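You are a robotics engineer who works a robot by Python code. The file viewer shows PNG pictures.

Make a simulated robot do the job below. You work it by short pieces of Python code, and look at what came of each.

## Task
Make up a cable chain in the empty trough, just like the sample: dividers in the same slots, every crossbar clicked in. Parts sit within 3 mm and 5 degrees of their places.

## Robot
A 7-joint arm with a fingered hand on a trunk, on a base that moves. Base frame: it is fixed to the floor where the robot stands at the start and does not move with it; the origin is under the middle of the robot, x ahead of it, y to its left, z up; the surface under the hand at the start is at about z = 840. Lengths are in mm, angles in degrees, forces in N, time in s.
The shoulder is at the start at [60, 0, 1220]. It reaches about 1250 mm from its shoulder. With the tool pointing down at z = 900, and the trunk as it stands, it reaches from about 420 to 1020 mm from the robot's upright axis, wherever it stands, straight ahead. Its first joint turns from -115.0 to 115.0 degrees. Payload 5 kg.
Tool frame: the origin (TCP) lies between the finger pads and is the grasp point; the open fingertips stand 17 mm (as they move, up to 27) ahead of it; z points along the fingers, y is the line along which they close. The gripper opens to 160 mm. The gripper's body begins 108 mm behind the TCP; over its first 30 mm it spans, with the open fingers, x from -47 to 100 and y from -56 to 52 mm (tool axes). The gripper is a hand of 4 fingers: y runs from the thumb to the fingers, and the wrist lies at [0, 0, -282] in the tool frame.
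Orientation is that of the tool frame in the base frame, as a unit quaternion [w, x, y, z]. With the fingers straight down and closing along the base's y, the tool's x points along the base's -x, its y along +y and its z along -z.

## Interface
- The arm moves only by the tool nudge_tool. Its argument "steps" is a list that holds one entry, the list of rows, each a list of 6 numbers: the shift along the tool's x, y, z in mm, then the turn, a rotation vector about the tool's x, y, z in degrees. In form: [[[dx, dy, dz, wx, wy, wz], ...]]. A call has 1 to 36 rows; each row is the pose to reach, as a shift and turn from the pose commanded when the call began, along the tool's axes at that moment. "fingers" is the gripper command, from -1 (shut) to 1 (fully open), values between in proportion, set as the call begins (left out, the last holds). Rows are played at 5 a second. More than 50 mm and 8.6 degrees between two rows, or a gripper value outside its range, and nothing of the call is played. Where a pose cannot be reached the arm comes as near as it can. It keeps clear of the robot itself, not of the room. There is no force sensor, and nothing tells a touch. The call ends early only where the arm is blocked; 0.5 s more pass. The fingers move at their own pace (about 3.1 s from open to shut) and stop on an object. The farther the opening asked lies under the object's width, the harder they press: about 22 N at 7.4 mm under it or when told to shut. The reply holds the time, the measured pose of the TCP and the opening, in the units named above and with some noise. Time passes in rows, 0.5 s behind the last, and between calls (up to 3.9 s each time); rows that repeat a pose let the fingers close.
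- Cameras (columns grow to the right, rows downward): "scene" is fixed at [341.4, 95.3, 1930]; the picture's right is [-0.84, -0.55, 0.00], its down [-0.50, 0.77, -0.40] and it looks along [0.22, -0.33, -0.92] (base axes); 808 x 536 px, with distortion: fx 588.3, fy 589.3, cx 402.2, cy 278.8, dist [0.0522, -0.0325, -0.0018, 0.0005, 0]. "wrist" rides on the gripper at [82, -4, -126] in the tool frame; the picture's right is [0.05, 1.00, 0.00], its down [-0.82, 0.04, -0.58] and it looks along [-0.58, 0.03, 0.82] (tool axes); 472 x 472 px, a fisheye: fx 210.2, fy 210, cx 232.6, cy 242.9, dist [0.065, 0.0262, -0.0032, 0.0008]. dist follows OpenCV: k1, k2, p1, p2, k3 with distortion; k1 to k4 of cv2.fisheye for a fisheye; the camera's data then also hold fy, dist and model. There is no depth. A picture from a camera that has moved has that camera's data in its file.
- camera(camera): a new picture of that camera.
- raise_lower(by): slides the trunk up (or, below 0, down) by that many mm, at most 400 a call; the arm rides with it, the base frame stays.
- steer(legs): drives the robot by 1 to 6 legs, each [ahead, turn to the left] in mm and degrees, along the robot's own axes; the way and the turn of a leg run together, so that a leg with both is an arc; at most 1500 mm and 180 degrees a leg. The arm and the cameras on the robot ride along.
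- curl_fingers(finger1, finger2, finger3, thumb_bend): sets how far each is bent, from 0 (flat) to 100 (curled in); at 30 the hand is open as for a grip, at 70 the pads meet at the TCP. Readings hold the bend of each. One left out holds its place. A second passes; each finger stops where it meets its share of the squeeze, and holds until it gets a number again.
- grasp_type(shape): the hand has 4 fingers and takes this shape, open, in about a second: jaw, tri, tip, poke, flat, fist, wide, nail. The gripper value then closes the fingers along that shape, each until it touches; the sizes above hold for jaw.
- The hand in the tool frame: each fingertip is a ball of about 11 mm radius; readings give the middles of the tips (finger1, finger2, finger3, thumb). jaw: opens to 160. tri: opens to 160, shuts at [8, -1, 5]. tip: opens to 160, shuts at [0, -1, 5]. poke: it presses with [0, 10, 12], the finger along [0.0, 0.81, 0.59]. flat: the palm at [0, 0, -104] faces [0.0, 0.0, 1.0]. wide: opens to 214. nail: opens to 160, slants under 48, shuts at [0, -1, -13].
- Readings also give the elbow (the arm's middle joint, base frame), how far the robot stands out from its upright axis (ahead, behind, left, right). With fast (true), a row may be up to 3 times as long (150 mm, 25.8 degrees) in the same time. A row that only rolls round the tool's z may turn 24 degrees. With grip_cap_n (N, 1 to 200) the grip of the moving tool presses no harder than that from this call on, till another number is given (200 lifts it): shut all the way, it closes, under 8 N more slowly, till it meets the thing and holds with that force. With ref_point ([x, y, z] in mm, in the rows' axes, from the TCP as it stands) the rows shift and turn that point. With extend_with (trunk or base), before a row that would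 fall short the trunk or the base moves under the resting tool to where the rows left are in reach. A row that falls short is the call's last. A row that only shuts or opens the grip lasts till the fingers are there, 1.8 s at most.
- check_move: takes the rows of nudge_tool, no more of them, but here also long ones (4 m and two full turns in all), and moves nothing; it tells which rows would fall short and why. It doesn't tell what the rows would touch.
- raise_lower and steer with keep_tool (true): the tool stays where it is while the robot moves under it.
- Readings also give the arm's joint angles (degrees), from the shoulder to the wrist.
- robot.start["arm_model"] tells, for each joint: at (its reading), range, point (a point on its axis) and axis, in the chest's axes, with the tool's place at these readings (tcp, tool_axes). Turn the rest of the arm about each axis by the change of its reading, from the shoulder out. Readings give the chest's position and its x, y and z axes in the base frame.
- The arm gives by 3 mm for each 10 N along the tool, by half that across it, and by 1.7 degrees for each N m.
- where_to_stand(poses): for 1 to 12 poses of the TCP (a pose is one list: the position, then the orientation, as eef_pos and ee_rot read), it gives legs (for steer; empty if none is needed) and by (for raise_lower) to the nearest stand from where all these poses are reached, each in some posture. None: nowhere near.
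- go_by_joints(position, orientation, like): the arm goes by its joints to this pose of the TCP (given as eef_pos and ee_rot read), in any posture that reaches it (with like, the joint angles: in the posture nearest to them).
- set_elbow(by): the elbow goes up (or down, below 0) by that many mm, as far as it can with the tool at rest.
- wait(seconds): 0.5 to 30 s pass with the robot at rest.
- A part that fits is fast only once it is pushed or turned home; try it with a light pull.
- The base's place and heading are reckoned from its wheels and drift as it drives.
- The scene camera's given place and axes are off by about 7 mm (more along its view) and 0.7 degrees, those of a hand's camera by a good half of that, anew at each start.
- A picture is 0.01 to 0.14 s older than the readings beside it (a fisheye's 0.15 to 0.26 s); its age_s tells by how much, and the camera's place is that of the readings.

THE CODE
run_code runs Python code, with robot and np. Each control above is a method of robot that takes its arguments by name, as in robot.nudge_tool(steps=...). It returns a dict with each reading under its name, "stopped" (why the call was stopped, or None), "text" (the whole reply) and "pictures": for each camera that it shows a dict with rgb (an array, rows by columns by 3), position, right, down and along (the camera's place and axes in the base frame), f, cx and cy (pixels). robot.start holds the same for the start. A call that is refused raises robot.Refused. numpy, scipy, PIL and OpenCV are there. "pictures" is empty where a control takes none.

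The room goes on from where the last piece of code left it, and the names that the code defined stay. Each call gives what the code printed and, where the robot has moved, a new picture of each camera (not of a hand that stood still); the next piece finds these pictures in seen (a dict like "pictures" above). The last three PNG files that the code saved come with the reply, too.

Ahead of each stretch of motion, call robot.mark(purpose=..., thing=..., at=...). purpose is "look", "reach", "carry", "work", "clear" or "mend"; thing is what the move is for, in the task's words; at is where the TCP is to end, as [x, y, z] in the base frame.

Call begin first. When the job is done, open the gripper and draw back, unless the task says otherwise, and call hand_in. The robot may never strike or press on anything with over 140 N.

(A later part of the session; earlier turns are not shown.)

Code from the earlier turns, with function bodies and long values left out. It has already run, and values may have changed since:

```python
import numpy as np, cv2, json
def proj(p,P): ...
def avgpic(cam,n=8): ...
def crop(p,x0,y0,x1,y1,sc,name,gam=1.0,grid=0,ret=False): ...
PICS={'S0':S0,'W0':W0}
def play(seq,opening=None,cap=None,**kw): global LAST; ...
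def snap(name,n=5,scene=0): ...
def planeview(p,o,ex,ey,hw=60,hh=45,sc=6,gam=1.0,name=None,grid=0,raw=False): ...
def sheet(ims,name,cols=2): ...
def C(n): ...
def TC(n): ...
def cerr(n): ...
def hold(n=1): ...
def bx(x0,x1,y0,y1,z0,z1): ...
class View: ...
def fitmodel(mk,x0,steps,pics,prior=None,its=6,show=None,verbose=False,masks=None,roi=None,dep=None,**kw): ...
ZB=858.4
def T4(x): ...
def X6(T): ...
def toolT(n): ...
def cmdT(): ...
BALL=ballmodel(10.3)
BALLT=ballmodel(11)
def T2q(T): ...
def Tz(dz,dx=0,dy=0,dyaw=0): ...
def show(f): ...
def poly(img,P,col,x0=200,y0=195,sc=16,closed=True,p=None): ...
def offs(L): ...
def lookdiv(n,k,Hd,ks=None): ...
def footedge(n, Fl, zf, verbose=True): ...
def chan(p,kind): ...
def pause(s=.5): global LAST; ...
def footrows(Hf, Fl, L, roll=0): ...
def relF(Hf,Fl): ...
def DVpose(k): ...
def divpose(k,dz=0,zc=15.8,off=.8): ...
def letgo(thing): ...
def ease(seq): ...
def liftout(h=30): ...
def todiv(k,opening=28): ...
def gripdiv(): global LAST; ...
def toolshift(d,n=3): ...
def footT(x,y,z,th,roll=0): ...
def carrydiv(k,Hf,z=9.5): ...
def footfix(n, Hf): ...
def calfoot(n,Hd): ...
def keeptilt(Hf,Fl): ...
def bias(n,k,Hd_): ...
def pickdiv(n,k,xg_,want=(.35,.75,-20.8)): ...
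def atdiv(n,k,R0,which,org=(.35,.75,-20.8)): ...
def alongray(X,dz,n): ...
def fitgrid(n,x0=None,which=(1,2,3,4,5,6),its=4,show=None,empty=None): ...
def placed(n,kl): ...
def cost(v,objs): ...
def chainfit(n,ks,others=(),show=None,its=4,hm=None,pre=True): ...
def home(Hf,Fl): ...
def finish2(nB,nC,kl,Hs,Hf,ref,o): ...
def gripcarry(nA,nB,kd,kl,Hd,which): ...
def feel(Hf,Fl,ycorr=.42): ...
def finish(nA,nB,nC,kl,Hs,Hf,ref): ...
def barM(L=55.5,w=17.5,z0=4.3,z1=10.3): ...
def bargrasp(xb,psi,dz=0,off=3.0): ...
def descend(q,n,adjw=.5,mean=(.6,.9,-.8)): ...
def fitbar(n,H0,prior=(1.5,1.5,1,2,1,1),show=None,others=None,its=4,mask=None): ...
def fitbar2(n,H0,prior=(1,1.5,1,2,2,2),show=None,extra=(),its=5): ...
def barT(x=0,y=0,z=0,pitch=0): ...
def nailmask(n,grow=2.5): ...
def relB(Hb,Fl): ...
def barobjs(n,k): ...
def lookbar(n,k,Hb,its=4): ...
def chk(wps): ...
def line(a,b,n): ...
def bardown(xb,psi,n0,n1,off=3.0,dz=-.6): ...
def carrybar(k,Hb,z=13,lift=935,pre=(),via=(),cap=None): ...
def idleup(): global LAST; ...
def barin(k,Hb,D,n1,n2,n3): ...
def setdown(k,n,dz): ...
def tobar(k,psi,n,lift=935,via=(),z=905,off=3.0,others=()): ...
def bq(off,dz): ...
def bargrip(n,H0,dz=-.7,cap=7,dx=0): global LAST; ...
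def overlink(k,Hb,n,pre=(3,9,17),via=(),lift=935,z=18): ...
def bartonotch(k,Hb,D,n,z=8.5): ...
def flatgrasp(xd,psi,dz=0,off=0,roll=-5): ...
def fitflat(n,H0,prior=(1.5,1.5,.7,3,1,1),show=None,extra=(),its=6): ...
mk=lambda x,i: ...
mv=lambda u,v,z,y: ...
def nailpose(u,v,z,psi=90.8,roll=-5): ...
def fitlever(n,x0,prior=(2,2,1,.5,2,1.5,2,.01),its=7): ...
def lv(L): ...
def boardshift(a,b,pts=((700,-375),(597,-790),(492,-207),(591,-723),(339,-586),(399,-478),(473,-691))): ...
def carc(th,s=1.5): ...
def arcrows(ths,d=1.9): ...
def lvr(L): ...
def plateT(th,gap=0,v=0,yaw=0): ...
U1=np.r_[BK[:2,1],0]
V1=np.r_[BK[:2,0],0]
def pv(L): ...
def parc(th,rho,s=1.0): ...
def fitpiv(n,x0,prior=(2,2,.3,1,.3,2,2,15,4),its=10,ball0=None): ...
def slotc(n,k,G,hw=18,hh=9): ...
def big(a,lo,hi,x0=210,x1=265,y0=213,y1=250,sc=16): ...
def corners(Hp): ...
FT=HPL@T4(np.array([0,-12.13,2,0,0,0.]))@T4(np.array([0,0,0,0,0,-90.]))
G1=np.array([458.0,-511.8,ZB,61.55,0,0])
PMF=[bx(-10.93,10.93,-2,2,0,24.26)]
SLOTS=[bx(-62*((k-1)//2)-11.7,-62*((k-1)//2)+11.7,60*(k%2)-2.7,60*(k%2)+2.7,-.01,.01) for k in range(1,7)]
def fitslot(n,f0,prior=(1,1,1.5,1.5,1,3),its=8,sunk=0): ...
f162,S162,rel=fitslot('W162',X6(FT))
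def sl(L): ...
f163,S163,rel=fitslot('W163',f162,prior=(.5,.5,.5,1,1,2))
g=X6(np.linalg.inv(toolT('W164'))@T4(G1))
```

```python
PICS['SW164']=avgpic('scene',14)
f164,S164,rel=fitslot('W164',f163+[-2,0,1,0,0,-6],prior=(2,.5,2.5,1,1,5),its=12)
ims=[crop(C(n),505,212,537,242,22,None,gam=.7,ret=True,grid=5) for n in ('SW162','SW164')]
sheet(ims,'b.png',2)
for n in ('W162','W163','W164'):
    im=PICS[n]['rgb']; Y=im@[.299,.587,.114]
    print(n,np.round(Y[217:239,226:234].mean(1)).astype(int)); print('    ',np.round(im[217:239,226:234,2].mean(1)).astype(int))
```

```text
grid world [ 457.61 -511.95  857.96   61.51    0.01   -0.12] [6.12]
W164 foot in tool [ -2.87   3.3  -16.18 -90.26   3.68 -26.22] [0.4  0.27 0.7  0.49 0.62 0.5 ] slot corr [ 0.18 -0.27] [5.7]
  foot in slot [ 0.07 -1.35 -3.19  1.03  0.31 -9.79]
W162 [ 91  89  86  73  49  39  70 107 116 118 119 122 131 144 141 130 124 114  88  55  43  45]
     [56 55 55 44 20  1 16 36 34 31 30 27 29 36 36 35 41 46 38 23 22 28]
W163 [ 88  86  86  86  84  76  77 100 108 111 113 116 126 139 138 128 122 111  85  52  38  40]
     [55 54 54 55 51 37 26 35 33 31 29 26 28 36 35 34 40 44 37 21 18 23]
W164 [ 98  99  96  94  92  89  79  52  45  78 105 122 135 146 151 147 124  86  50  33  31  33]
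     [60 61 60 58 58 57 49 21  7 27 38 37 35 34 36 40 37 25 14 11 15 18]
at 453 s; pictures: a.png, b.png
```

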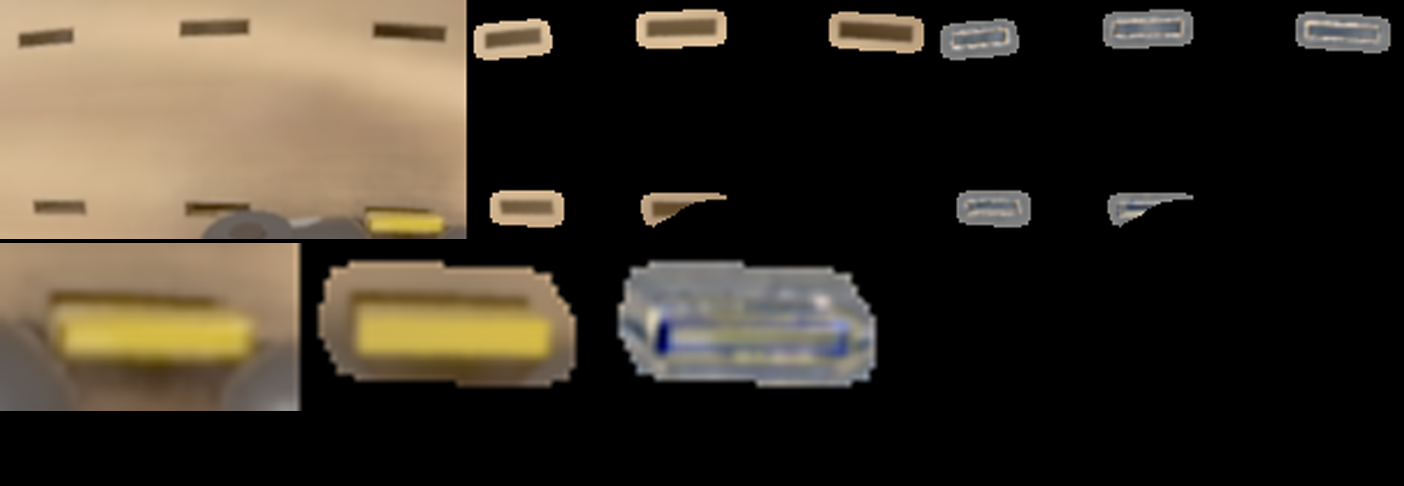

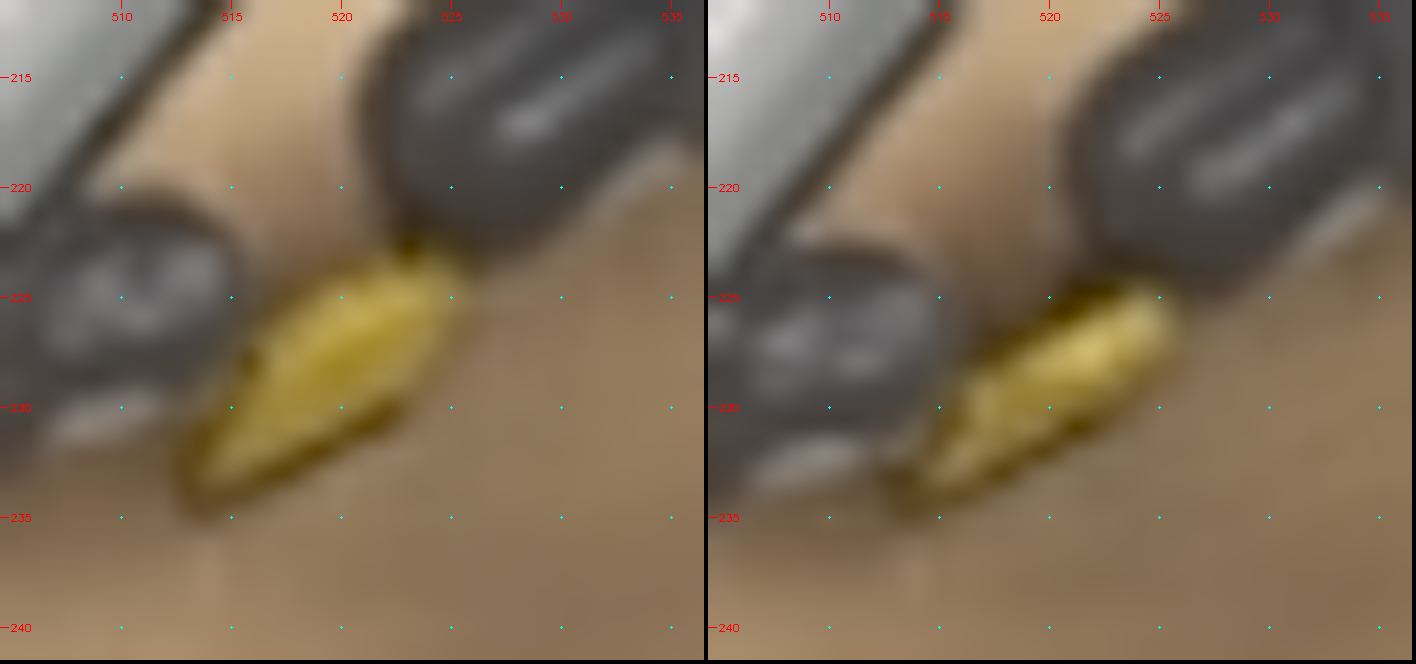

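```python
import inspect
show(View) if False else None
def fit2(n,rel0,prior=(1.5,2,3,1.5,1,5),its=10,ws=1):
    pw=TC(n); ps=C('S'+n); sh=[]
    far=[SLOTS[i] for i in (0,2,3,4,5)]
    g0=X6(np.linalg.inv(toolT(n))@T4(G1))
    g,sd,rms=fitmodel(lambda x,i:[(far,x)],g0,[.3,.3,.4,.25,.4,.4],[pw],prior=[2,2,1,1,.3,.3],its=5,sig=.75,masks=[nailmask(n,2)])
    gs,sd,rms=fitmodel(lambda x,i:[(far,x)],G1,[.4,.4,0,.25,0,0],[ps],prior=[2,2,1,1,.3,.3],its=6,sig=.75)
    print('scene grid',gs.round(2),rms)
    tb=[-16.2,12,20.6,14.5]; Gt=np.linalg.inv(T4(g))
    def mk(x,i):
        A=T4(g) if i==0 else T4(gs)
        return [([SLOTS[1]],X6(A)),(PMF,X6(A@T4(x[:6]))),(BALL,X6(A@Gt@T4(np.r_[0,x[6:8],0,0,0]))),(BALLT,X6(A@Gt@T4(np.r_[0,x[8:10],0,0,0])))]
    m=nailmask(n,1.5); mb=np.zeros((472,472),np.uint8); cv2.fillConvexPoly(mb,np.round(proj(pw,np.array([[30,-11,12],[30,15.5,12],[-30,15.5,12],[-30,-11,12.]]))).astype(np.int32),1); m=m&(mb==0)
    x,sd,rms=fitmodel(mk,np.r_[rel0,tb],[.3,.3,.5,1,1,1.5,.3,.5,.3,.5],[pw,ps],prior=list(prior)+[1,1,1,1],its=its,show=sh,sig=.75,masks=[m,np.zeros(ps['rgb'].shape[:2],bool)],roi=lambda x,i:mk(x,i)[:2])
    print(n,'foot in slot',x[:6].round(2),sd[:6].round(2),rms,'in tool',X6(T4(g)@T4(x[:6])).round(2))
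    return x[:6],sh
SH=[]
r,sh=fit2('W162',[.25,-.4,4.6,.5,.5,-4]); SH+=sh
for z in (-3.2,0):
    r,sh=fit2('W164',[0,-1.3+.23*(z+3.2),z,.5,.5,-9]); SH+=sh
sheet([cv2.resize(s,None,fx=1.6,fy=1.6) for s in SH],'a.png',2)
```

```text
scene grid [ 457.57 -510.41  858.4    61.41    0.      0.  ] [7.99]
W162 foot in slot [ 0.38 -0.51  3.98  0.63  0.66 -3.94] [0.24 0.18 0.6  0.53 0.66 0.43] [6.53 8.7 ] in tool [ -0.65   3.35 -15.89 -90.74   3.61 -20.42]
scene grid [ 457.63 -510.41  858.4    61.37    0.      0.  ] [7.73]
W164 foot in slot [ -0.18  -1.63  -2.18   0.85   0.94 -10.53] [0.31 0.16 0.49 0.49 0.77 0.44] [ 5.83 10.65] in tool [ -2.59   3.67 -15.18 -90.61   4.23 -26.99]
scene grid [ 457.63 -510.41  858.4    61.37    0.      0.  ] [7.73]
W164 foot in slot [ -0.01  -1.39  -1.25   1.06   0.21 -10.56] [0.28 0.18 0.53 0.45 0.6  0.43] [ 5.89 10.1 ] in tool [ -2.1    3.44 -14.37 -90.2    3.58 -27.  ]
at 453 s; pictures: none, as the robot has not moved
```

```python
def overlay(n,S,F,x0=210,y0=213,x1=262,y1=243,sc=17,ch=None):
    p=TC(n); im=p['rgb'] if ch is None else np.dstack([np.clip(p['rgb'][...,2]*2.5,0,255)]*3)
    a=crop(im,x0,y0,x1,y1,sc,None,gam=.7 if ch is None else 1,ret=True)
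    def dr(T,P,col):
        uv=proj(p,(T@np.c_[P,np.ones(len(P))].T).T[:,:3]); cv2.polylines(a,[np.round((uv-[x0-.5,y0-.5])*sc).astype(np.int32)],True,col,1)
    dr(S,np.array([[-11.7,-2.7,0],[11.7,-2.7,0],[11.7,2.7,0],[-11.7,2.7,0]]),(0,255,255))
    if F is not None:
        dr(F,np.array([[-10.93,2,0],[10.93,2,0],[10.93,2,24.26],[-10.93,2,24.26]]),(255,0,0)); dr(F,np.array([[-10.93,2,24.26],[10.93,2,24.26],[10.93,-2,24.26],[-10.93,-2,24.26]]),(255,0,255))
    return a
F164=T4(np.array([-2.1,3.44,-14.37,-90.2,3.58,-27.]))
ims=[overlay('W162',S162,T4(f162)),overlay('W162',S162,T4(f162),ch=2),overlay('W164',S164,F164),overlay('W164',S164,F164,ch=2),overlay('W164',S164@Tz(0,0,60),None,212,134,264,164),overlay('W161',S164,T4(f162),ch=2)]
sheet(ims,'a.png',2)
```

```text
at 453 s; pictures: a.png
```

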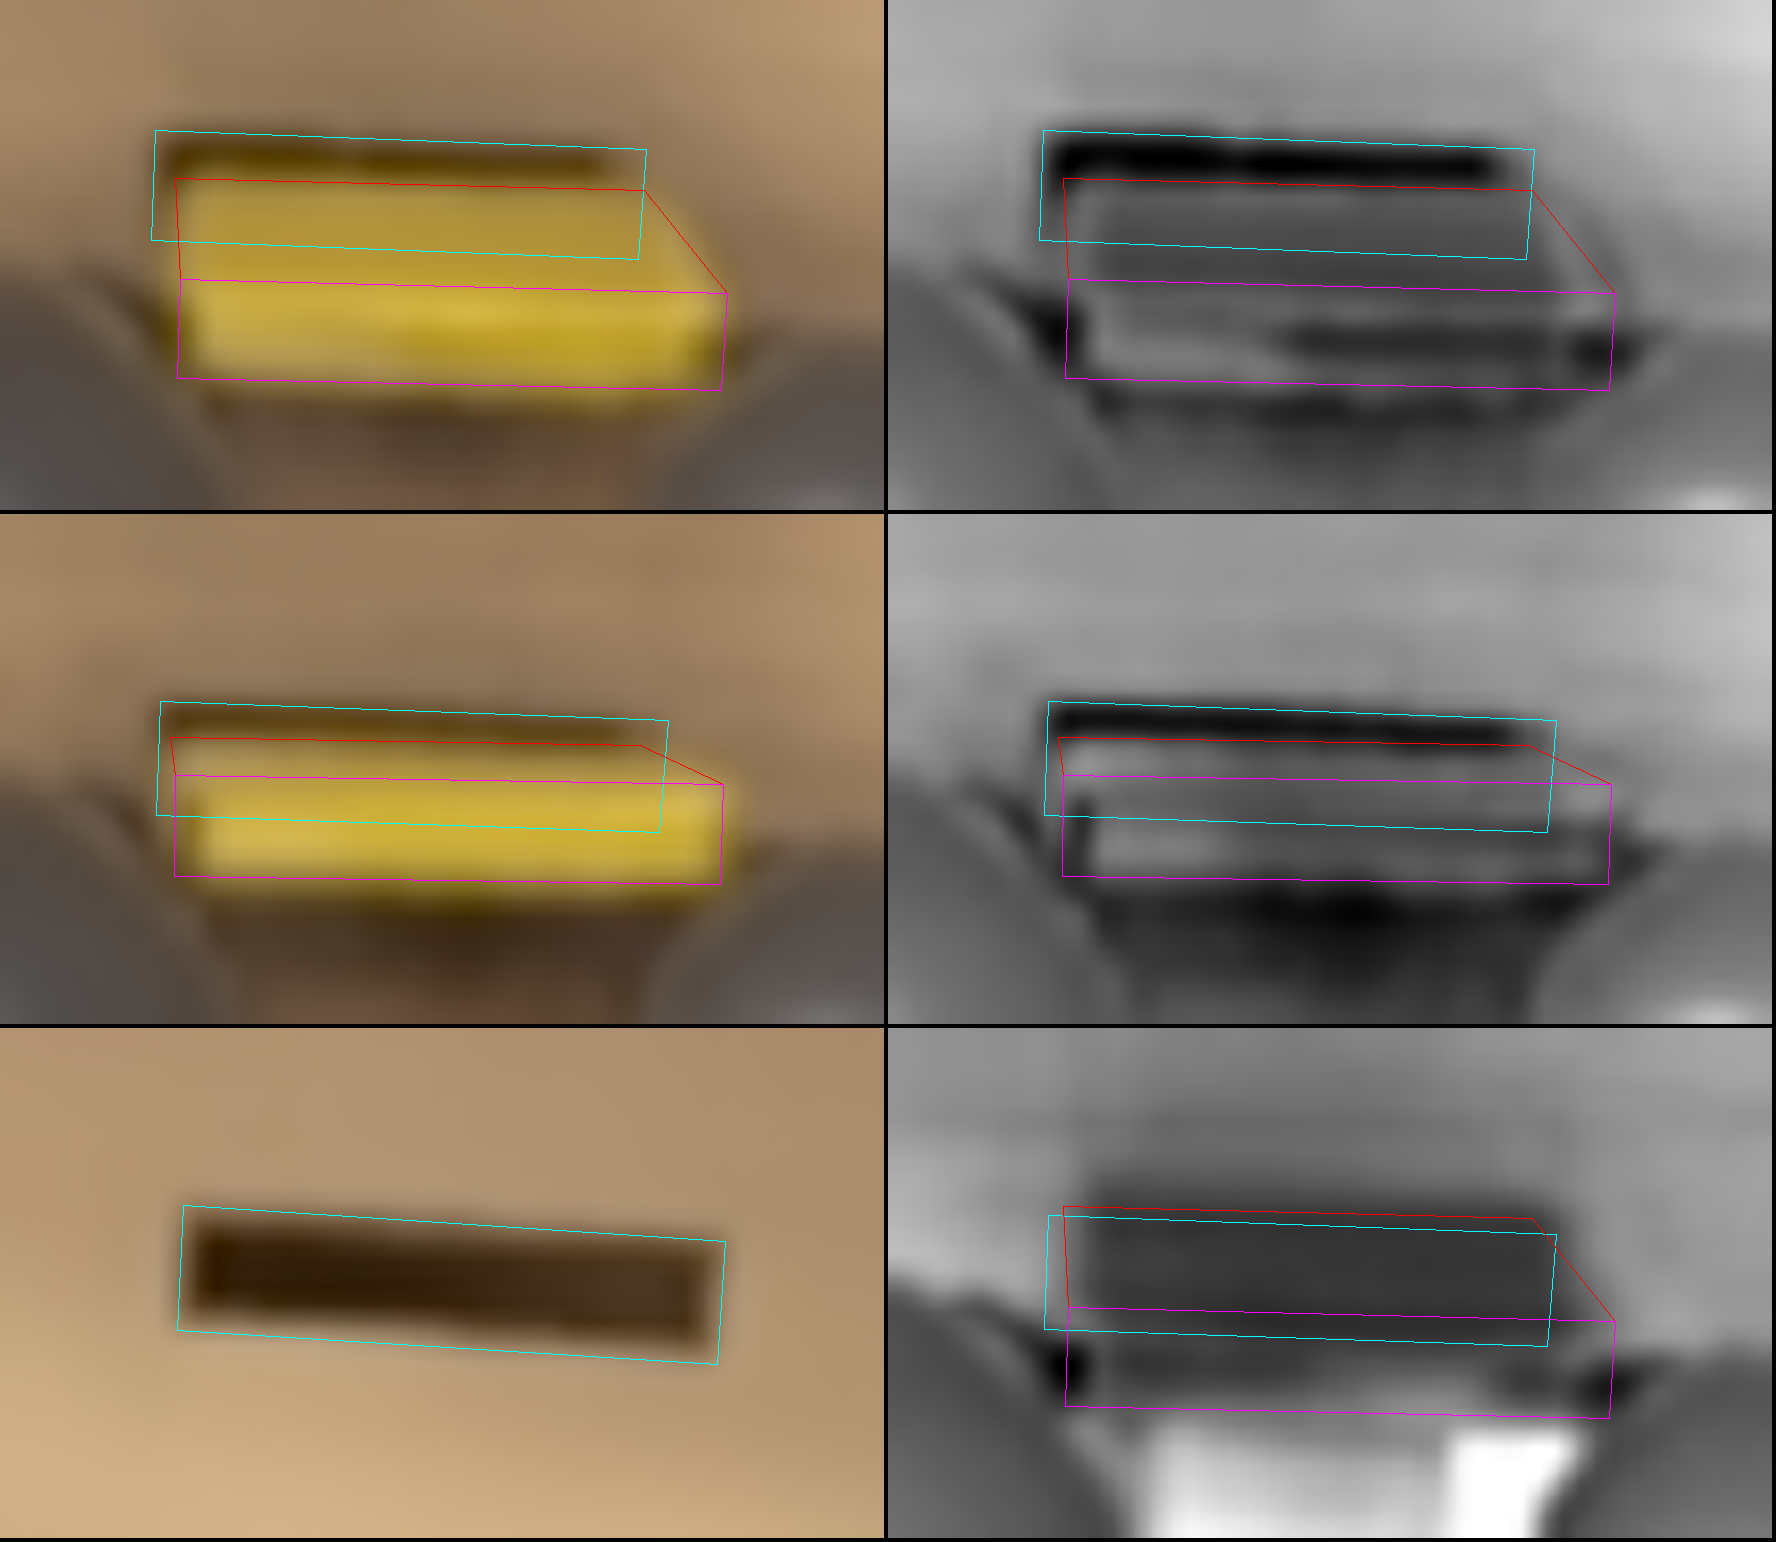

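```python
def prof(n,S,name=None):
    p=TC(n); a,Uu,Vv=planeview(p,S[:3,3],S[:3,0],S[:3,1],16,7,5,raw=True); Y=a@[.299,.587,.114]
    py=Y[:,40:120].mean(1); px=Y[30:41].mean(0)
    out=[]
    for pr,ax in ((py,Vv[:,0]),(px,Uu[0])):
        for gam in (1,2.2):
            v=pr**gam; bg=np.linspace(v[:4].mean(),v[-4:].mean(),len(v)); lo=np.median(v[len(v)//2-5:len(v)//2+6]); w=(bg-v)/(bg-lo); i=np.nonzero(w>.5)[0]
            out.append((round(abs(ax[i[-1]]-ax[i[0]])+.2,2),round(w.sum()/5,2)))
    return out
for n,S in (('W162',S162),('W164',S164)):
    for o in ((0,60),(-62,60),(-124,60),(-124,0)): print(n,o,prof(n,S@Tz(0,*o)))
names=[k for k in PICS if k[0]=='W']; 
L=[(k,PICS[k]['cmd']['p'].round(0).tolist(),round(PICS[k]['cmd'].get('pitch',0))) for k in names if 'cmd' in PICS[k] and PICS[k]['cmd']['p'][0]<470 and PICS[k]['cmd']['p'][1]<-450]
print(L)
```

```text
W162 (0, 60) [(np.float64(4.8), np.float64(4.9)), (np.float64(5.4), np.float64(5.69)), (np.float64(22.8), np.float64(22.4)), (np.float64(23.2), np.float64(23.16))]
W162 (-62, 60) [(np.float64(4.8), np.float64(4.31)), (np.float64(5.2), np.float64(4.57)), (np.float64(23.2), np.float64(24.57)), (np.float64(23.6), np.float64(23.89))]
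W162 (-124, 60) [(np.float64(4.8), np.float64(4.56)), (np.float64(5.4), np.float64(5.01)), (np.float64(22.8), np.float64(22.52)), (np.float64(23.6), np.float64(23.33))]
W162 (-124, 0) [(np.float64(4.8), np.float64(4.54)), (np.float64(5.4), np.float64(5.15)), (np.float64(23.0), np.float64(22.87)), (np.float64(23.6), np.float64(23.36))]
W164 (0, 60) [(np.float64(4.8), np.float64(4.82)), (np.float64(5.4), np.float64(5.57)), (np.float64(23.0), np.float64(22.31)), (np.float64(23.6), np.float64(23.21))]
W164 (-62, 60) [(np.float64(4.8), np.float64(4.45)), (np.float64(5.2), np.float64(4.72)), (np.float64(23.0), np.float64(24.09)), (np.float64(23.6), np.float64(23.73))]
W164 (-124, 60) [(np.float64(4.8), np.float64(4.6)), (np.float64(5.2), np.float64(4.97)), (np.float64(22.8), np.float64(22.68)), (np.float64(23.4), np.float64(23.21))]
W164 (-124, 0) [(np.float64(5.0), np.float64(4.96)), (np.float64(5.4), np.float64(5.38)), (np.float64(22.8), np.float64(23.09)), (np.float64(23.6), np.float64(23.39))]
[('W0b', [403.0, -607.0, 1109.0], 0), ('W47', [452.0, -506.0, 899.0], -4), ('W48', [450.0, -508.0, 878.0], -4), ('W49', [451.0, -509.0, 875.0], -4), ('W50', [451.0, -509.0, 878.0], -4), ('W51', [451.0, -509.0, 878.0], -4), ('W64', [421.0, -562.0, 900.0], -4), ('W65', [421.0, -564.0, 879.0], -4), ('W66', [420.0, -563.0, 879.0], -4), ('W67', [420.0, -563.0, 879.0], -4), ('W73', [391.0, -617.0, 900.0], -4), ('W74', [390.0, -618.0, 880.0], -4), ('W75', [390.0, -618.0, 880.0], -4), ('W80', [399.0, -479.0, 900.0], -4), ('W81', [399.0, -480.0, 879.0], -4), ('W82', [399.0, -480.0, 879.0], -4), ('W88', [369.0, -533.0, 900.0], -4), ('W89', [368.0, -535.0, 879.0], -4), ('W90', [368.0, -535.0, 879.0], -4), ('W95', [339.0, -587.0, 900.0], -4), ('W96', [338.0, -588.0, 879.0], -4), ('W97', [338.0,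 -588.0, 879.0], -4), ('W99', [400.0, -520.0, 990.0], 0), ('W131', [364.0, -486.0, 905.0], 0), ('W132', [361.0, -493.0, 859.0], 0), ('W133', [362.0, -492.0, 859.0], 0), ('W140', [366.0, -518.0, 893.0], 0), ('W141', [367.0, -517.0, 858.0], 0), ('W142', [367.0, -517.0, 858.0], 0), ('W143', [367.0, -517.0, 866.0], 0), ('W162', [462.0, -512.0, 880.0], 17), ('W163', [462.0, -512.0, 876.0], 17), ('W164', [462.0, -513.0, 872.0], 17)]
at 453 s; pictures: none, as the robot has not moved
```

```python
def lin(n,x0,y0,x1,y1,sc):
    im=(np.clip(PICS[n]['rgb'],0,255)/255)**2.2; a=cv2.resize(im[y0:y1,x0:x1].astype(np.float32),None,fx=sc,fy=sc,interpolation=cv2.INTER_CUBIC)
    return np.clip(a/np.percentile(a,99.5)*255,0,255).astype(np.uint8)
ims=[]
for n in ('W47','W48'):
    p=C(n); uv=proj(p,DVpose(1)[:3]); print(uv); u,v=np.round(uv).astype(int); ims.append(crop(p,u-26,v-15,u+26,v+15,17,None,gam=.7,ret=True))
p=C('W48'); uv=proj(p,DVpose(2)[:3]); u,v=np.round(uv).astype(int); ims.append(crop(p,u-26,v-10,u+26,v+20,17,None,gam=.7,ret=True))
ims+= [lin(n,210,213,262,243,17) for n in ('W162','W163','W164')]
sheet(ims,'a.png',2)
```

```text
[233.37189251 141.42838213]
[239.80721834 149.20963051]
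at 453 s; pictures: a.png
```

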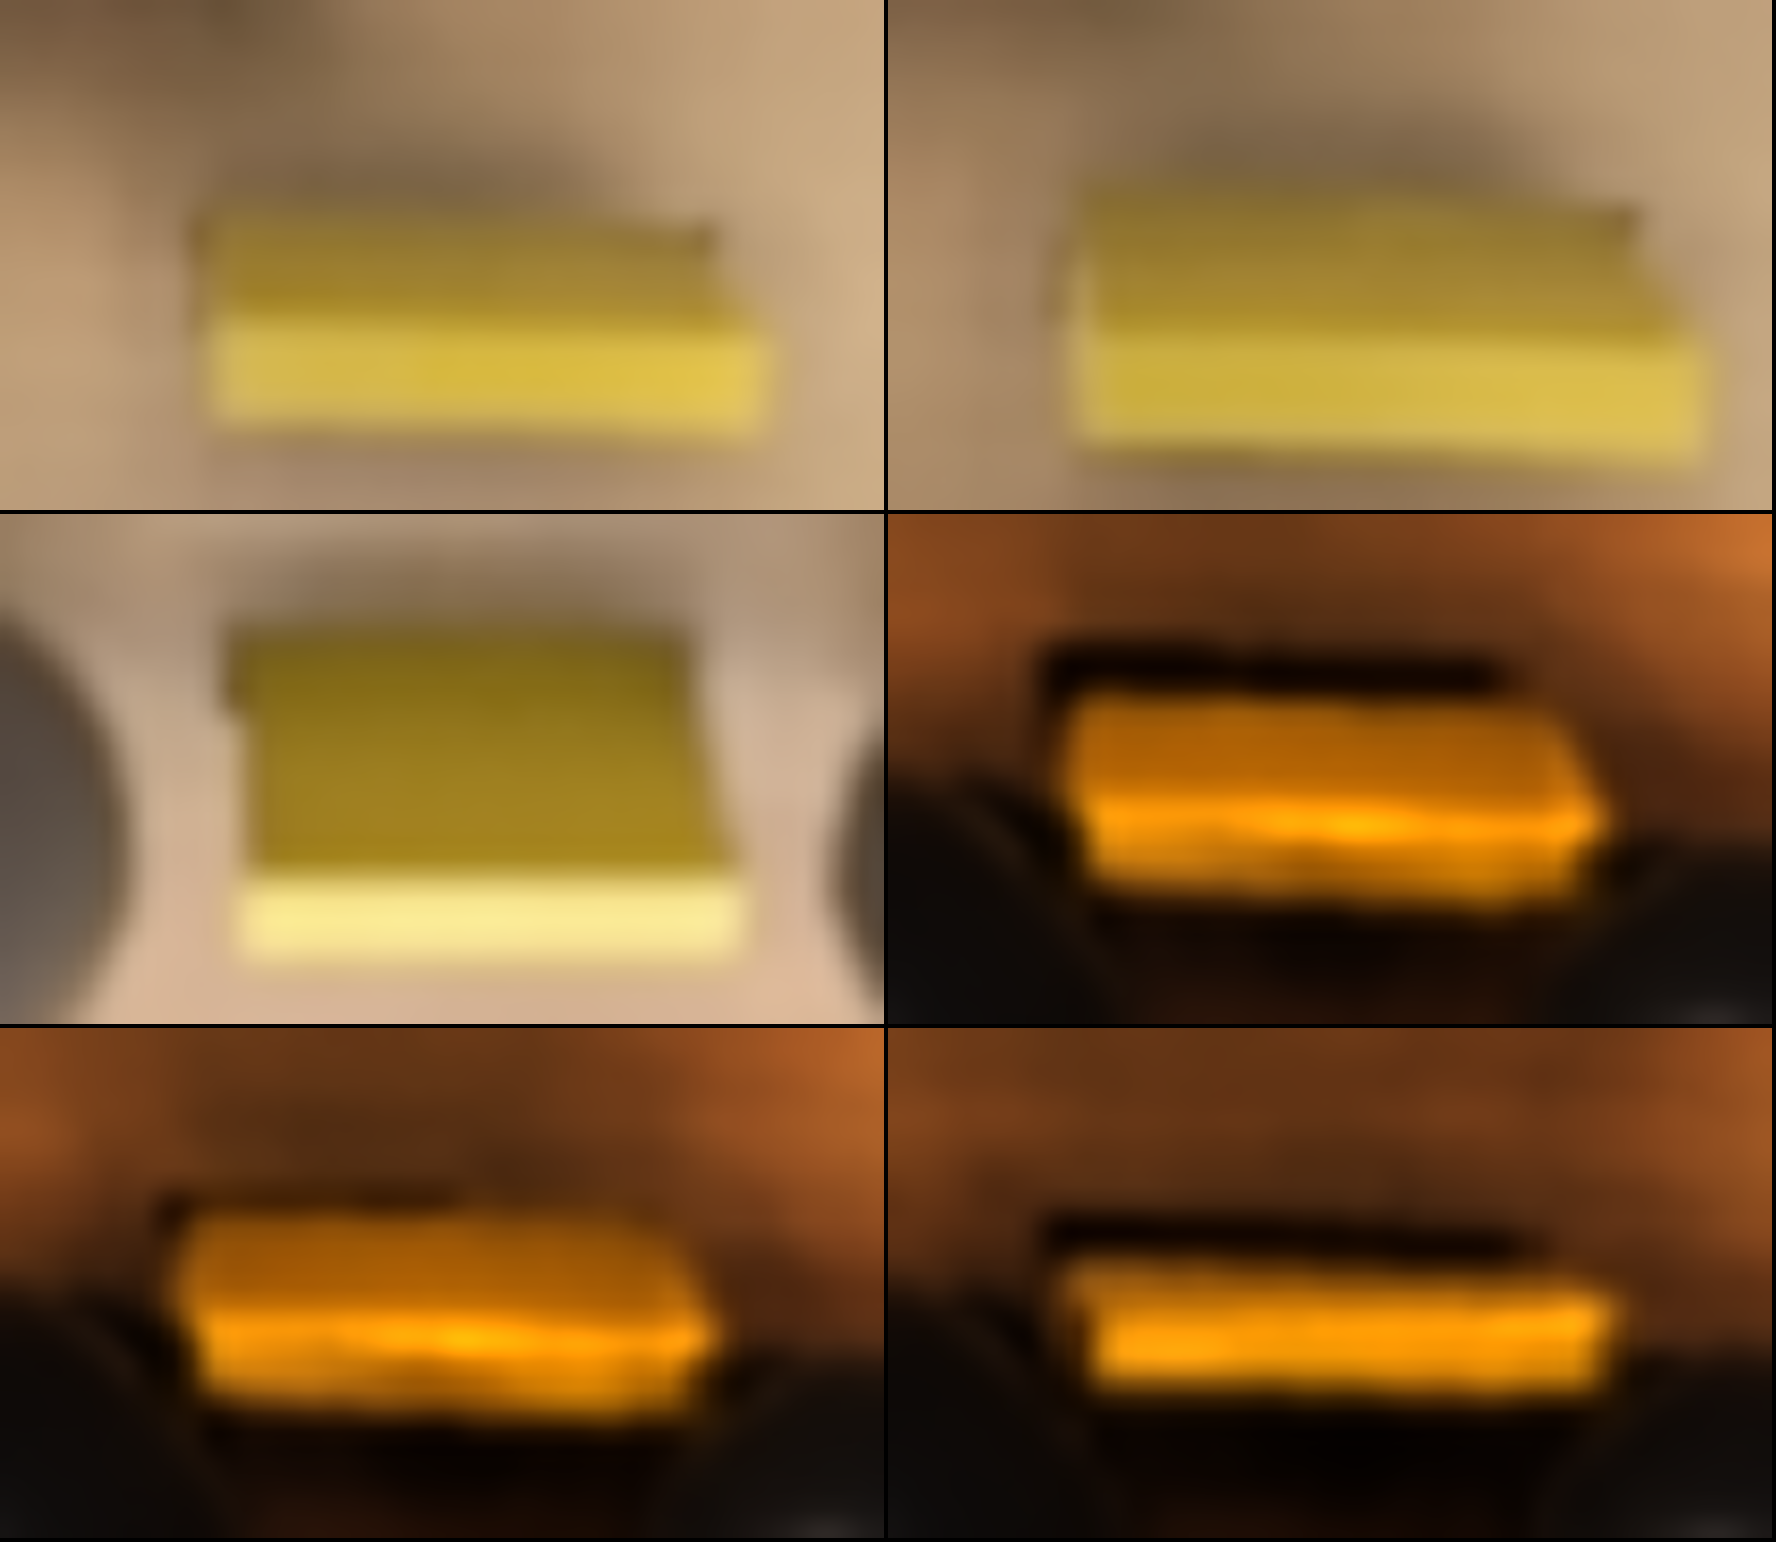

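```python
relnow=np.array([.1,-1.15,0,.8,0,-10.5])
# commanded-frame copy of the slot: keeps the present lag of the arm
Fn=S164@T4(relnow); Sc=cmdT()@S164
def slotq(x,y,z,tilt=-2,yaw=0): return T2q(Sc@T4(np.array([x,y,z,yaw,0,tilt]))@np.linalg.inv(Fn))
print(X6(Fn).round(2),X6(Sc).round(2))
seq=[slotq(.1,-1.1,2.5,-10.5,.8),slotq(0,-.7,6.5,-7,.5),slotq(0,-.2,8.5,-3,.2),slotq(0,0,7.5),slotq(0,0,4.5),slotq(0,0,2.2),slotq(0,0,2),slotq(0,0,2)]
print(np.array(seq).round(2)); chk([slotq(0,0,-4)])
play(seq)
snap('W165',12); cerr('W165')
f165,S165,rel=fitslot('W165',X6(Fn),prior=(.7,.5,.5,1,1,3),its=10)
sheet([overlay('W165',S165,T4(f165)),lin('W165',210,213,262,243,17),overlay('W164',S164,Fn),lin('W164',210,213,262,243,17)],'b.png',2)
```

```text
[ -1.78   3.09 -13.18 -90.39   3.31 -26.94] [ 458.25 -513.42  858.33   61.66   -0.04    0.23]
[[ 462.21 -512.8   874.12  152.88   16.65   -3.48]
 [ 462.54 -513.1   877.97  152.59   20.15   -3.5 ]
 [ 462.91 -513.32  879.73  152.31   24.15   -3.53]
 [ 462.93 -513.34  878.67  152.11   25.15   -3.54]
 [ 462.92 -513.33  875.67  152.11   25.15   -3.54]
 [ 462.91 -513.33  873.37  152.11   25.15   -3.54]
 [ 462.91 -513.33  873.17  152.11   25.15   -3.54]
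 [ 462.91 -513.33  873.17  152.11   25.15   -3.54]]
every row is in reach
fingertips at the last pose, as now bent (base frame): [[507.0, -394.0, 901.0], [475.0, -501.0, 878.0], [554.0, -420.0, 875.0], [458.0, -534.0, 878.0]]
t 454.7 pos [461.9, -512.0, 873.1] cmd [ 462.9 -513.3  873.2] psi 152.1 err [-1.   1.3 -0.1] roterr [-0.12  0.05 -0.09] open 135.7 stopped None
   tips [[30.0, 126.1, -16.4], [0.0, 15.6, -12.0], [-30.5, 125.1, -16.3], [0.3, -21.4, -13.4]] J [53.8, 57.4, 6.9, 83.3, -12.3, 65.3, -102.5] chestz 1219.6
W165 est-cmd [-0.13  1.22  0.06] cam [0.7 1.1 0.2] read [-1.   1.3 -0.1] rot(world) [0.08 0.06 0.04]
grid world [ 457.49 -512.1   858.91   61.42   -0.17   -0.09] [5.62]
W165 foot in tool [ -1.66   3.49 -13.54 -90.53   3.79 -28.03] [0.3  0.28 0.43 0.49 0.57 0.53] slot corr [ 0.19 -0.08] [6.03]
  foot in slot [-0.35 -0.24  1.19  0.36  0.58 -2.66]
at 455 s; pictures: scene, wrist, a.png, b.png
```

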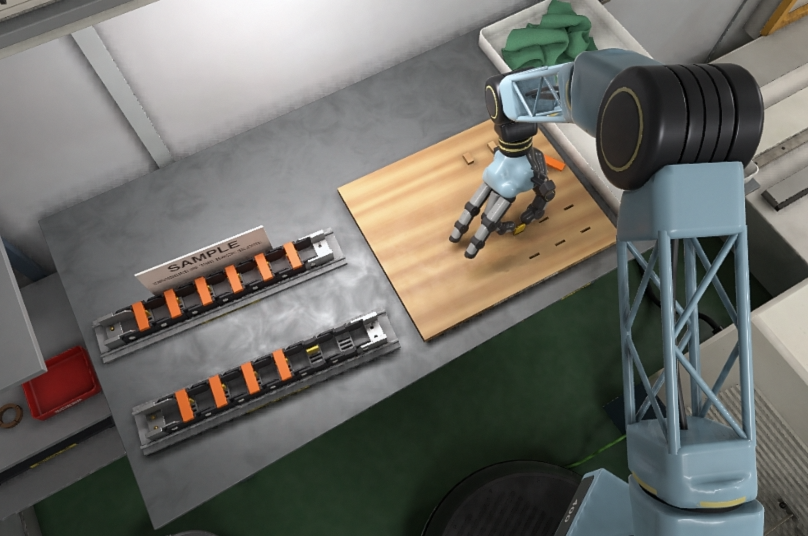

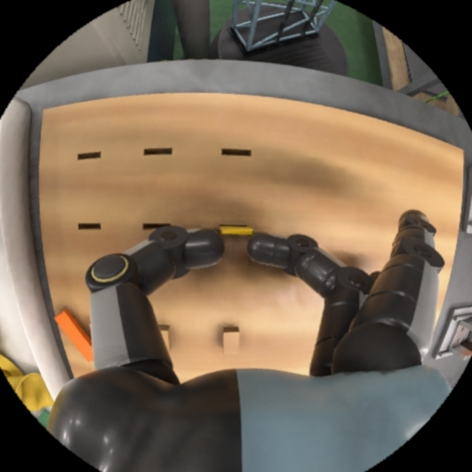

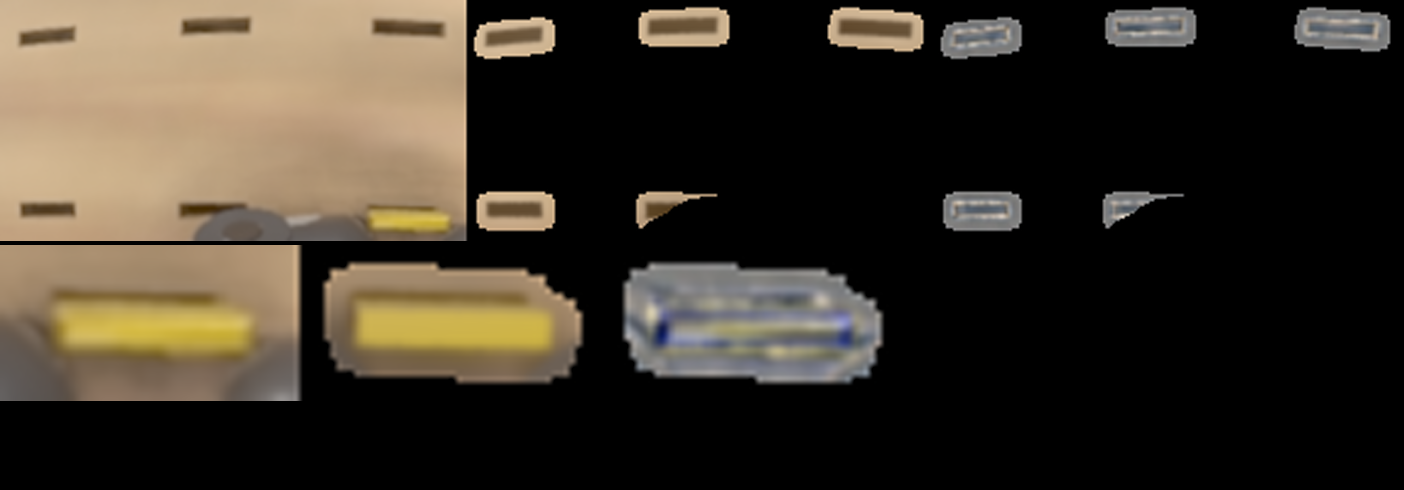

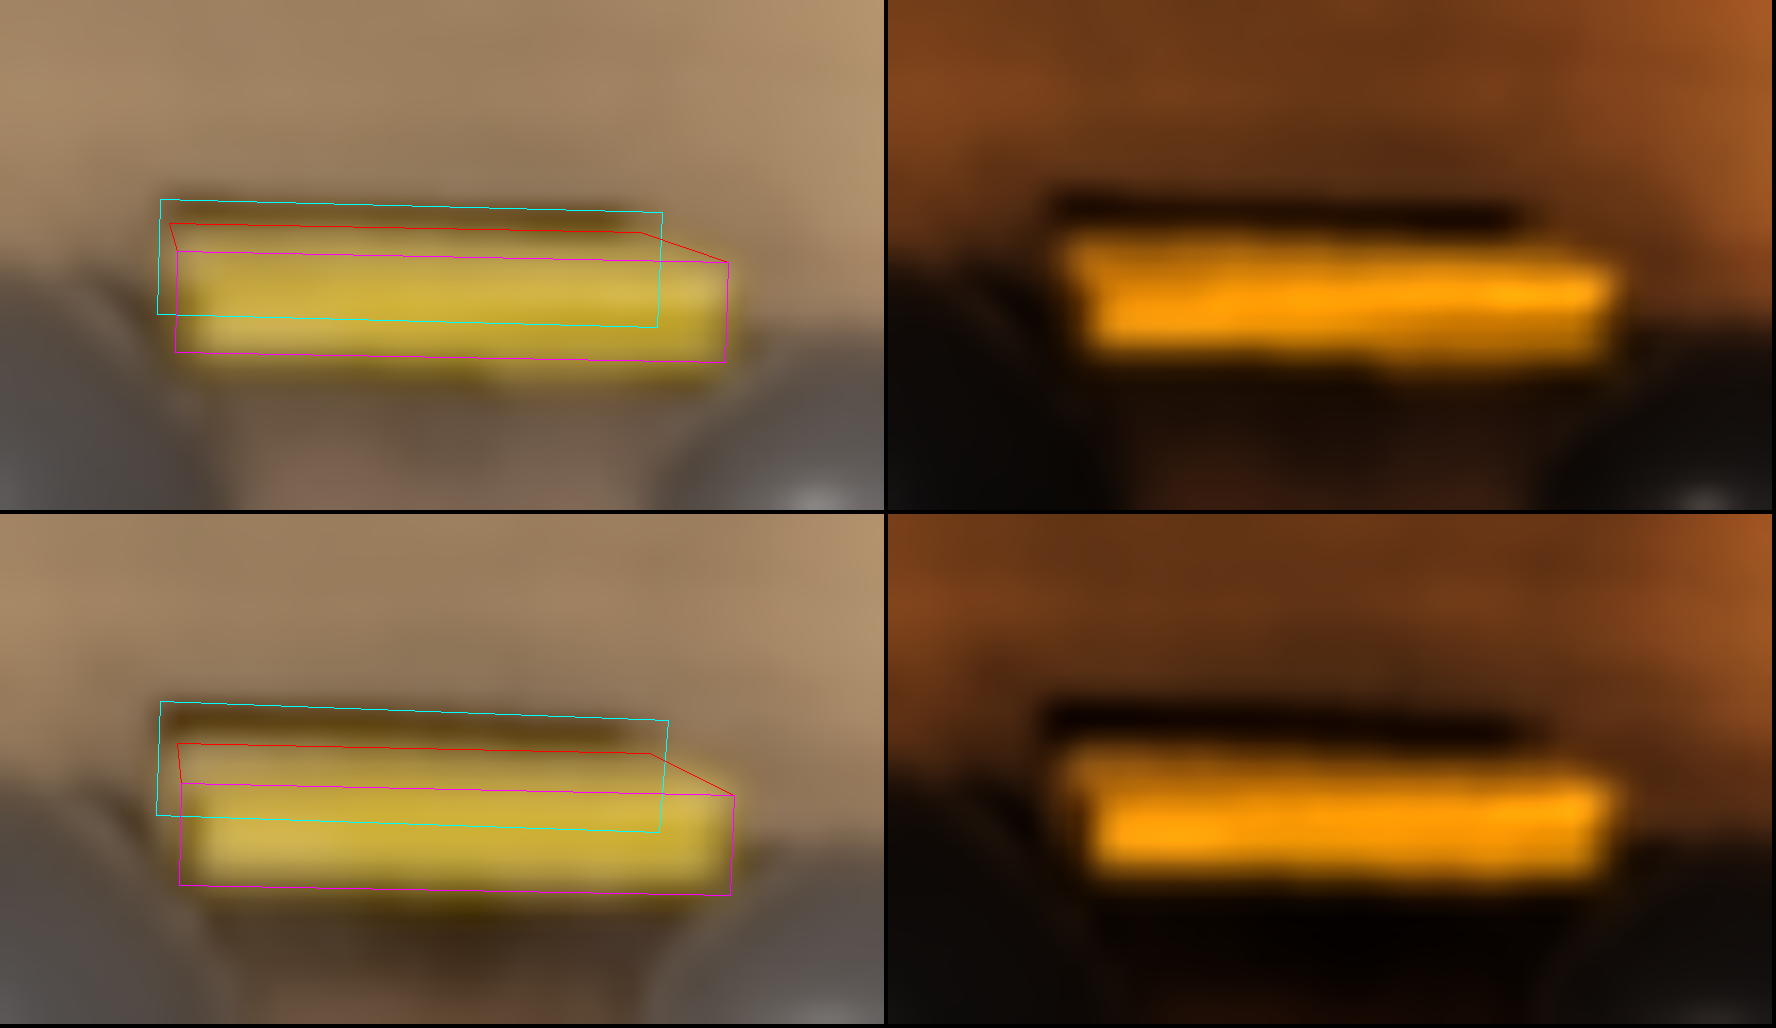

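```python
play(sl([(0,.3,-.7),(0,.3,-2),(0,.3,-3.3),(0,.3,-3.3),(0,.3,-3.3)]))
snap('W166',12); cerr('W166')
f166,S166,rel=fitslot('W166',f165,prior=(.7,.5,.5,1,1,3),its=10)
sheet([overlay('W166',S166,T4(f166)),lin('W166',210,213,262,243,17),overlay('W165',S165,T4(f165)),lin('W165',210,213,262,243,17)],'b.png',2)
```

```text
t 456.0 pos [463.0, -511.9, 870.1] cmd [ 462.6 -513.2  869.9] psi 152.1 err [0.4 1.3 0.2] roterr [-0.12  0.05 -0.09] open 135.7 stopped None
   tips [[30.0, 126.1, -16.4], [0.0, 15.6, -12.0], [-30.5, 125.1, -16.3], [0.3, -21.4, -13.4]] J [53.8, 57.6, 6.9, 83.3, -12.3, 65.1, -102.4] chestz 1219.6
W166 est-cmd [ 0.84  1.46 -0.38] cam [ 1.3  1.6 -1. ] read [0.4 1.3 0.2] rot(world) [0.1  0.04 0.03]
grid world [ 458.21 -511.82  857.62   61.47   -0.11   -0.16] [5.93]
W166 foot in tool [ -0.6    3.67 -13.98 -90.45   4.25 -25.72] [0.28 0.27 0.42 0.46 0.58 0.47] slot corr [-0.12 -0.3 ] [5.4]
  foot in slot [-0.12  1.19 -1.22  0.57  0.87 -0.3 ]
at 456 s; pictures: scene, wrist, a.png, b.png
```

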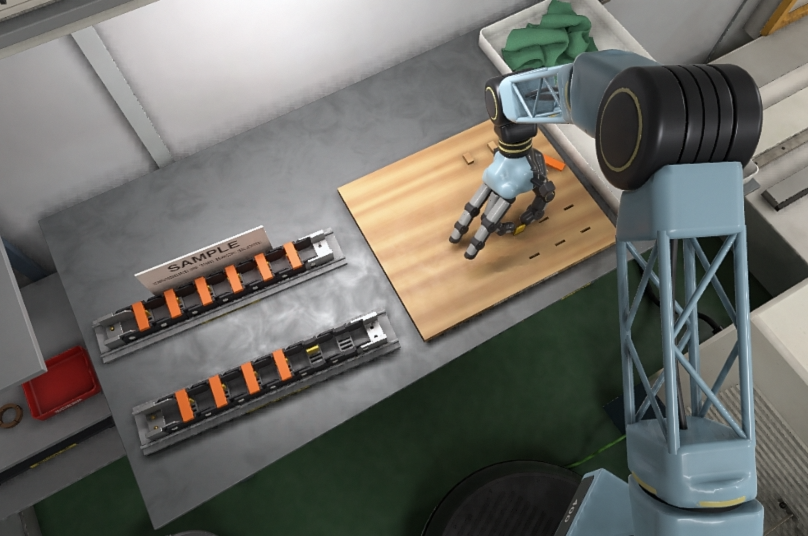

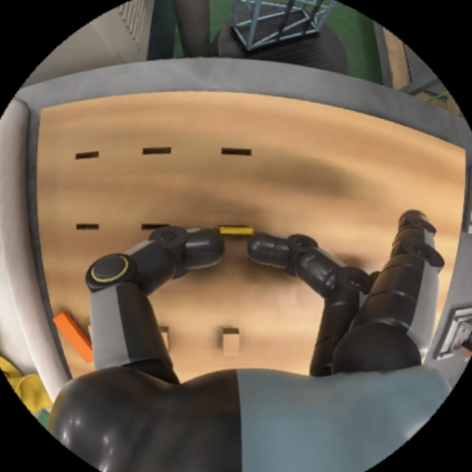

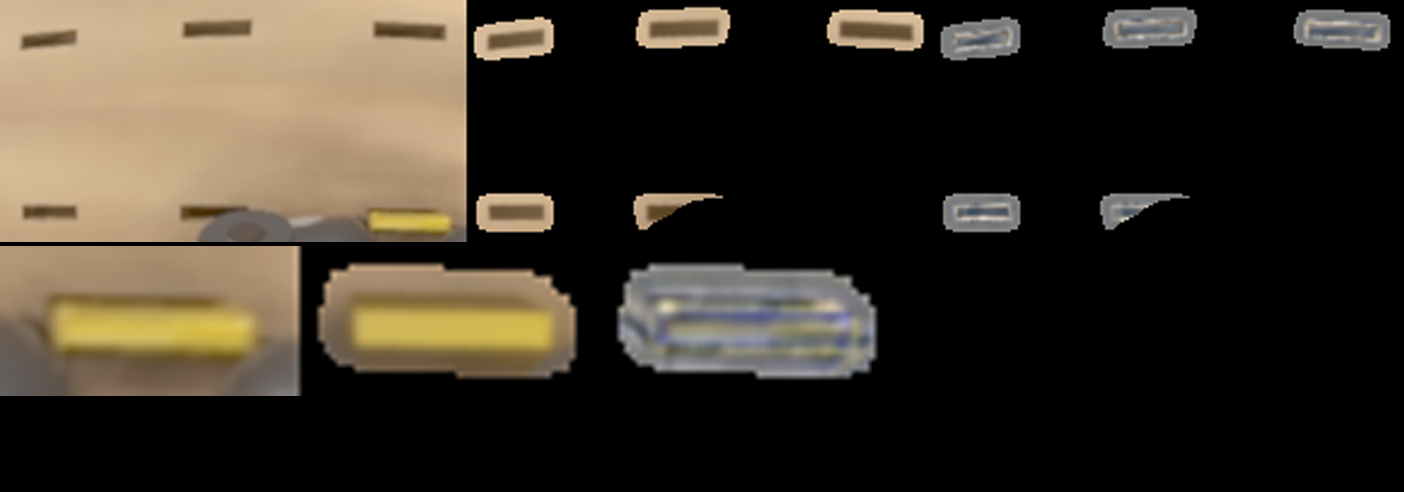

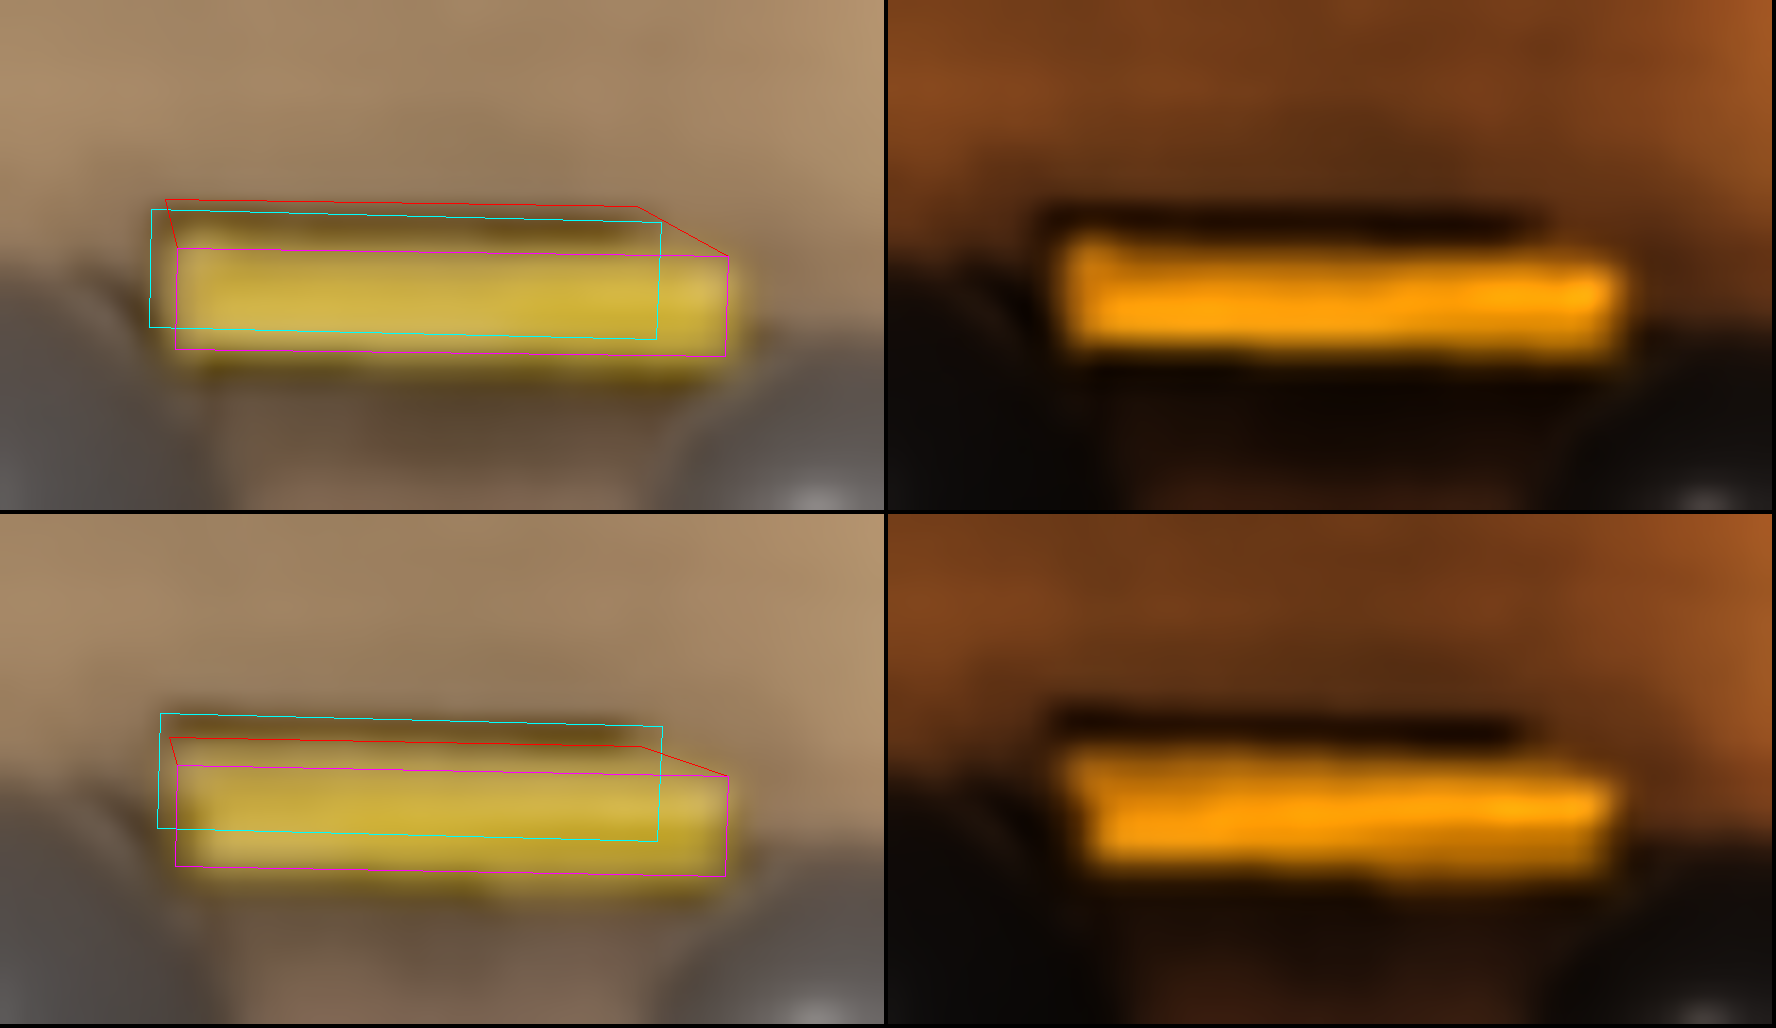

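```python
PICS['SW166']=avgpic('scene',20)
SH=[]
for z in (-4.5,0):
    r,sh=fit2('W166',[0,-.6,z,.5,.5,-4],prior=(1,.5,4,1.5,1.5,4),its=12); SH+=sh[1:]
print([k for k in PICS if k[0]=='S'])
p=C('S0') if 'S0' in PICS else None
ims=[crop(C('SW166'),505,212,537,242,22,None,gam=.7,ret=True,grid=5)]
for k in [k for k in PICS if k[0]=='S'][:1]:
    uv=proj(C(k),DVpose(2)[:3]); print(k,uv,proj(C('SW166'),[457.6,-510.4,ZB])); ims.append(crop(C(k),506,213,538,243,22,None,gam=.7,ret=True,grid=5))
sheet(ims+SH,'a.png',2)
```

```text
scene grid [ 457.84 -510.59  858.4    61.23    0.      0.  ] [7.57]
W166 foot in slot [-0.16 -0.38 -3.24  0.43  1.38 -2.62] [0.34 0.22 0.55 0.46 0.87 0.54] [ 5.3  10.24] in tool [ -2.61   3.68 -15.27 -90.8    4.65 -28.06]
scene grid [ 457.84 -510.59  858.4    61.23    0.      0.  ] [7.57]
W166 foot in slot [-0.25 -0.   -1.53  0.72  1.14 -2.17] [0.34 0.2  0.53 0.44 0.91 0.54] [5.41 9.82] in tool [ -1.53   3.69 -13.88 -90.43   4.56 -27.59]
['S0', 'SW1', 'SW2', 'SW3', 'SW6', 'SW7', 'SW15', 'SW34', 'SW40', 'SW98', 'SW99', 'SW100', 'S109', 'S110', 'S113', 'S130', 'S134', 'S139', 'S148', 'SW161', 'SW162', 'SW164', 'SW166']
S0 [519.36269883 234.44923646] [517.69244417 232.28987659]
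at 456 s; pictures: a.png
```

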